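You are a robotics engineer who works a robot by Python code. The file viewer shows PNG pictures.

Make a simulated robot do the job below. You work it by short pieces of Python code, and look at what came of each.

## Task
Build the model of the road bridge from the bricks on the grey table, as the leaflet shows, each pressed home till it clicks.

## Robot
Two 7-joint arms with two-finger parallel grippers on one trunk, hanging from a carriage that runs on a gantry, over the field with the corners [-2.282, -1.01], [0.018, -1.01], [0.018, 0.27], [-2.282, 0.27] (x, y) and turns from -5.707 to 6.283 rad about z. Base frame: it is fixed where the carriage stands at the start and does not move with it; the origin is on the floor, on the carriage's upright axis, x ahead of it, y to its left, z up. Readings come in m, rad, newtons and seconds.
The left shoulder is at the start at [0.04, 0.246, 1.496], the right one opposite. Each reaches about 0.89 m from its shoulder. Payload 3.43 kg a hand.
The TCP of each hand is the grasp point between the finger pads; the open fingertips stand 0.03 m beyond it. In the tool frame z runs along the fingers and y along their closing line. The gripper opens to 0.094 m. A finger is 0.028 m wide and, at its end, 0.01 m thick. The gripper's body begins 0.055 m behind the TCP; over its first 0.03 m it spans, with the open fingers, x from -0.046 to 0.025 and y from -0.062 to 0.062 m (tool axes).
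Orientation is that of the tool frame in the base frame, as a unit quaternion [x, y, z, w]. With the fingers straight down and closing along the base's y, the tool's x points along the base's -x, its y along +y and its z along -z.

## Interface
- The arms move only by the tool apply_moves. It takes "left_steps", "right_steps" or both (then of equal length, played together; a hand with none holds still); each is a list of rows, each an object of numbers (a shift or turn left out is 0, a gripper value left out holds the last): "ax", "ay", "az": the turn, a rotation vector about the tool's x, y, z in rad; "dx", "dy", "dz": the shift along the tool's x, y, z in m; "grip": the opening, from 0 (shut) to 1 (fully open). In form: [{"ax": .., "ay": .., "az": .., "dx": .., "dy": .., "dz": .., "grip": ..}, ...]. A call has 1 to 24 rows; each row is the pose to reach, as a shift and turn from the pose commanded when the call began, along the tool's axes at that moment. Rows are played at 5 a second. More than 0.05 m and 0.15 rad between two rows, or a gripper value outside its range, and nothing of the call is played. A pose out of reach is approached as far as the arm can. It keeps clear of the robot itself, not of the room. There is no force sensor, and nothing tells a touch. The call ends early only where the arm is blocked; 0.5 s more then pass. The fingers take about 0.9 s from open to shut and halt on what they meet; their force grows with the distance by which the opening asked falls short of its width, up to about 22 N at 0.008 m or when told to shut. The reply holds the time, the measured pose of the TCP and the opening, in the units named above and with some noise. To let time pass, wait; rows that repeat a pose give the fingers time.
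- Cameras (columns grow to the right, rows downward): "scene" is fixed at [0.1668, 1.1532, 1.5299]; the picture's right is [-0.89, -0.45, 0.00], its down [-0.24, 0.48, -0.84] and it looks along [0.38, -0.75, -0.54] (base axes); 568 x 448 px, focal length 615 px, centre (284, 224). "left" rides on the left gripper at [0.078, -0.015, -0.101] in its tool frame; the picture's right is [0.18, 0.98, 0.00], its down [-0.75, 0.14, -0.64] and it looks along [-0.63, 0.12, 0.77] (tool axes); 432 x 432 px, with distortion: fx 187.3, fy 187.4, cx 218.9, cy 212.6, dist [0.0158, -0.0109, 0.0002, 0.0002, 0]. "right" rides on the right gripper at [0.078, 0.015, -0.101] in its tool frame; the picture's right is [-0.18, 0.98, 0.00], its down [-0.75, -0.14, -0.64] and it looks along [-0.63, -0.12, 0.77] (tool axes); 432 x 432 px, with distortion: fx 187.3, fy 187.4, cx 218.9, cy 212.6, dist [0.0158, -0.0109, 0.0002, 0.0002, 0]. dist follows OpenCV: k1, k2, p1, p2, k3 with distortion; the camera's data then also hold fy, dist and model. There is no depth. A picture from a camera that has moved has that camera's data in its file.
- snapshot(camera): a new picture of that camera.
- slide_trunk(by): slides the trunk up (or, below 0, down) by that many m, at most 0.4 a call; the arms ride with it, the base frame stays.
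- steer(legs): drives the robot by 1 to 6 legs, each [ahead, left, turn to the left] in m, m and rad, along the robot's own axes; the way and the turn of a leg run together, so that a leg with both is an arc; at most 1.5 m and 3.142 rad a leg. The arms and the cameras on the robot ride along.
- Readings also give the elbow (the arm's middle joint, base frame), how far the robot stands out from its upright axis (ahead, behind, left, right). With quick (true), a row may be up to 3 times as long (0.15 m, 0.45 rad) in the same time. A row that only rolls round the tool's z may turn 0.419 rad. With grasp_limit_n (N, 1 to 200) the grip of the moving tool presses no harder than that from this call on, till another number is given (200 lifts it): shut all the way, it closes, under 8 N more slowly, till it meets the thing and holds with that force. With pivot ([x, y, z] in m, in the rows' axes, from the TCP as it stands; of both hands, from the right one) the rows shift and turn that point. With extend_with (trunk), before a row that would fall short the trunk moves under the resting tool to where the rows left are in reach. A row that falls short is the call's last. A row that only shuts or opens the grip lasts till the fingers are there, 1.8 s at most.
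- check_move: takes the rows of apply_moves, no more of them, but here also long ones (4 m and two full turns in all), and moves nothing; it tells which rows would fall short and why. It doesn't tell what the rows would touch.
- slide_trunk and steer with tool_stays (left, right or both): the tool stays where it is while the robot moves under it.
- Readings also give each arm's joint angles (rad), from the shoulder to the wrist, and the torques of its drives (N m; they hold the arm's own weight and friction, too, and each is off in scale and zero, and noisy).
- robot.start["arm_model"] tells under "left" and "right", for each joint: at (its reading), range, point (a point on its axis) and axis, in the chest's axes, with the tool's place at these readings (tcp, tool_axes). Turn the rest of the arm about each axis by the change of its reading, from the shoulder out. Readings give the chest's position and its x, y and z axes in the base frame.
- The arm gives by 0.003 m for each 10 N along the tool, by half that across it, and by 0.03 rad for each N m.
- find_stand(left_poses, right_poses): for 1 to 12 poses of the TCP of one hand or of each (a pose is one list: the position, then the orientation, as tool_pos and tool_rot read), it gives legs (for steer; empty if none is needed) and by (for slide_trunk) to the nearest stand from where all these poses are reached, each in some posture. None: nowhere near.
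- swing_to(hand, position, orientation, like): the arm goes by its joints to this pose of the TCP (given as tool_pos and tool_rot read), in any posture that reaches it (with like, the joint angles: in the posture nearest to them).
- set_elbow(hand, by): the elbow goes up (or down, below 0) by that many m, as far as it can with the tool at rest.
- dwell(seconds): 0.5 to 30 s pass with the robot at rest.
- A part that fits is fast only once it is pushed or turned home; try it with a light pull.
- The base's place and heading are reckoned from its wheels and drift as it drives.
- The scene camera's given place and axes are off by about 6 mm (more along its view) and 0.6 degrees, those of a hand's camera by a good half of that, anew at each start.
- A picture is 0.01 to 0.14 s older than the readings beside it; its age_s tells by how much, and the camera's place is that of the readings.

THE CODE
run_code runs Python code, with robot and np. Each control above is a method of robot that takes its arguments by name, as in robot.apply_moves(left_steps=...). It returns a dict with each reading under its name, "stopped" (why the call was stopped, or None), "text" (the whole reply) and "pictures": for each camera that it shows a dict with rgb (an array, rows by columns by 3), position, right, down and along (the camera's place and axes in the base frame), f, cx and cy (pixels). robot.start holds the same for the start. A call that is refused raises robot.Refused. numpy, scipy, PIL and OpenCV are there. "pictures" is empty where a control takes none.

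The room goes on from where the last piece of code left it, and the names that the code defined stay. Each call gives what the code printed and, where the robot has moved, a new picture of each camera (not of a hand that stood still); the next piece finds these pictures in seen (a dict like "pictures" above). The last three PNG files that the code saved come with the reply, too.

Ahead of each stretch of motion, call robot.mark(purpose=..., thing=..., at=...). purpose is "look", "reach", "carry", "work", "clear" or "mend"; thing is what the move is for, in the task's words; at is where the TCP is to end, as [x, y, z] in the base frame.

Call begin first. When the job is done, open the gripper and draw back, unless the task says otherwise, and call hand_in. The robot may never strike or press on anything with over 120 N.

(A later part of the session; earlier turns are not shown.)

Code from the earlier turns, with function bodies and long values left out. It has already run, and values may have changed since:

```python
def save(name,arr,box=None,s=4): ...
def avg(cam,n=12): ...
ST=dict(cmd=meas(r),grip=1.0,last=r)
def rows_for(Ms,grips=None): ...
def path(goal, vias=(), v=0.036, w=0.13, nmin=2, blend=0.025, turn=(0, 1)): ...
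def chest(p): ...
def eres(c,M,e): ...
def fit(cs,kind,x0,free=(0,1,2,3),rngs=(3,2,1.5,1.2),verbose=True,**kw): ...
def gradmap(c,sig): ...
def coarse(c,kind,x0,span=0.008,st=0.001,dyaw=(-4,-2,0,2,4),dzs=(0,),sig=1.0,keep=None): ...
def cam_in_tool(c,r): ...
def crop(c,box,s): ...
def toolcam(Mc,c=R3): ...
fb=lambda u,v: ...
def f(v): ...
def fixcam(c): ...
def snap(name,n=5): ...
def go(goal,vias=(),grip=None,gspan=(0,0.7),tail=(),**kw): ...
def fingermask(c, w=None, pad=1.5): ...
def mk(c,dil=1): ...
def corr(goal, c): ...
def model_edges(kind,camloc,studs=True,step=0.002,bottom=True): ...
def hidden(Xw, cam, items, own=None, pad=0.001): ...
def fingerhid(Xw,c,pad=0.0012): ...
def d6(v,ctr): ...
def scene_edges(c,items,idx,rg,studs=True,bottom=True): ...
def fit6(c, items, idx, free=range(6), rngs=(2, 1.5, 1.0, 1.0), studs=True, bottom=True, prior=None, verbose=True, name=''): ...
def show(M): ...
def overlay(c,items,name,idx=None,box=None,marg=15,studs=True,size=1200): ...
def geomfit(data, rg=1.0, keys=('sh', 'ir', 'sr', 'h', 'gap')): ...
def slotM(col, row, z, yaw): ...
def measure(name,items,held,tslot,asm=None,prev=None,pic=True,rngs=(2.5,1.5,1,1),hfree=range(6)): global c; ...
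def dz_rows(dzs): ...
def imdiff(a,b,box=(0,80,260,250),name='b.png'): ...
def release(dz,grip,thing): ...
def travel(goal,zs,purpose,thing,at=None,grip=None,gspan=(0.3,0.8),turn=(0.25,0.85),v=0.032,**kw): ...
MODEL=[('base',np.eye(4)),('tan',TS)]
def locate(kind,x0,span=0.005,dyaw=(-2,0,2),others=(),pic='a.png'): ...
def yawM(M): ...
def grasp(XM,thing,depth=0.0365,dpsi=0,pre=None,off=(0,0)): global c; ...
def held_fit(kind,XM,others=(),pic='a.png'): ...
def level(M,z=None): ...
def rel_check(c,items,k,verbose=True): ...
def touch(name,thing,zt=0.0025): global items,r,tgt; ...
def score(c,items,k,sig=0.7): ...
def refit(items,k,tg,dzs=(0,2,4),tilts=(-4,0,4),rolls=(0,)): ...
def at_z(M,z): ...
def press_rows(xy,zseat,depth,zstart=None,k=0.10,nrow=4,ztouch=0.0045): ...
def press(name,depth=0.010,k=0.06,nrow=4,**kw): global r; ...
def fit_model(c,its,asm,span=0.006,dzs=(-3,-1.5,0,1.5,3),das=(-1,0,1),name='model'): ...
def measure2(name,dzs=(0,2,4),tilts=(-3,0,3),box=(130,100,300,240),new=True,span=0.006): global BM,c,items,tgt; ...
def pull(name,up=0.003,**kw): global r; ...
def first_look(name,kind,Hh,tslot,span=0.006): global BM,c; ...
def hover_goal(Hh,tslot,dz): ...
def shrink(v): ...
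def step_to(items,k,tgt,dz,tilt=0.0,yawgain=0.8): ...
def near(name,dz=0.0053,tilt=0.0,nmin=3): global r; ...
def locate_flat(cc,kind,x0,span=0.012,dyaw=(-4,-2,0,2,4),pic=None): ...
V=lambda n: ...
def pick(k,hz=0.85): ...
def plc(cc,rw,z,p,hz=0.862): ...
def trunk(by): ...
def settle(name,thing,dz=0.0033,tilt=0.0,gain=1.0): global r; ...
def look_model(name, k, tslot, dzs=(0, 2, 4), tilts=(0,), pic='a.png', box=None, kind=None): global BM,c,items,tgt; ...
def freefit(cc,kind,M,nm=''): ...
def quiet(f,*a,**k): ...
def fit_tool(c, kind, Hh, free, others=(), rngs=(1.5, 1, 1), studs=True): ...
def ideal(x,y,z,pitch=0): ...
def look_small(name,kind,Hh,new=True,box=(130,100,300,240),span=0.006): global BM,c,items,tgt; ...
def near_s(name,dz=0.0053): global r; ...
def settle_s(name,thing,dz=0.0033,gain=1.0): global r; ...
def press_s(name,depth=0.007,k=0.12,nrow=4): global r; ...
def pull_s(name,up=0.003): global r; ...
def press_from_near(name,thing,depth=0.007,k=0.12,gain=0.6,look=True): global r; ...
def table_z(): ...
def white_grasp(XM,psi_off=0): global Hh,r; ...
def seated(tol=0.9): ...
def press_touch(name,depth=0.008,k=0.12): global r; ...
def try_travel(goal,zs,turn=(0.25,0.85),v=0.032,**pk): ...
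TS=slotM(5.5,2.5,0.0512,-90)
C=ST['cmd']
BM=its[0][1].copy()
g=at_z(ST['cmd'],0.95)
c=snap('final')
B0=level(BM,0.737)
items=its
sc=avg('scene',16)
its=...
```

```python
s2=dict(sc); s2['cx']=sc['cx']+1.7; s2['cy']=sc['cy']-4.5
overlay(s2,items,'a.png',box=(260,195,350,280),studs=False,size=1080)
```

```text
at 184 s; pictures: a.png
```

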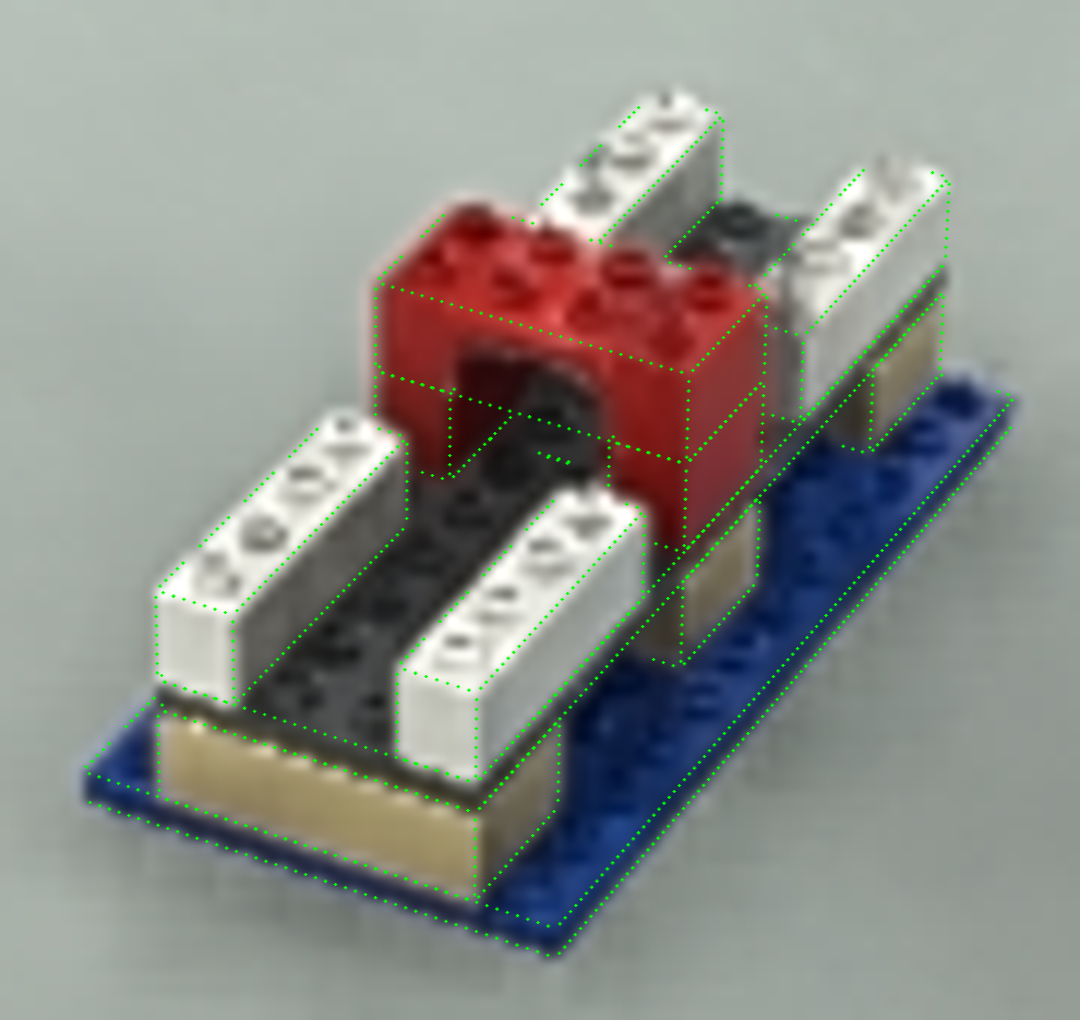

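Request:
hand_in()

```text
Handed in.
```

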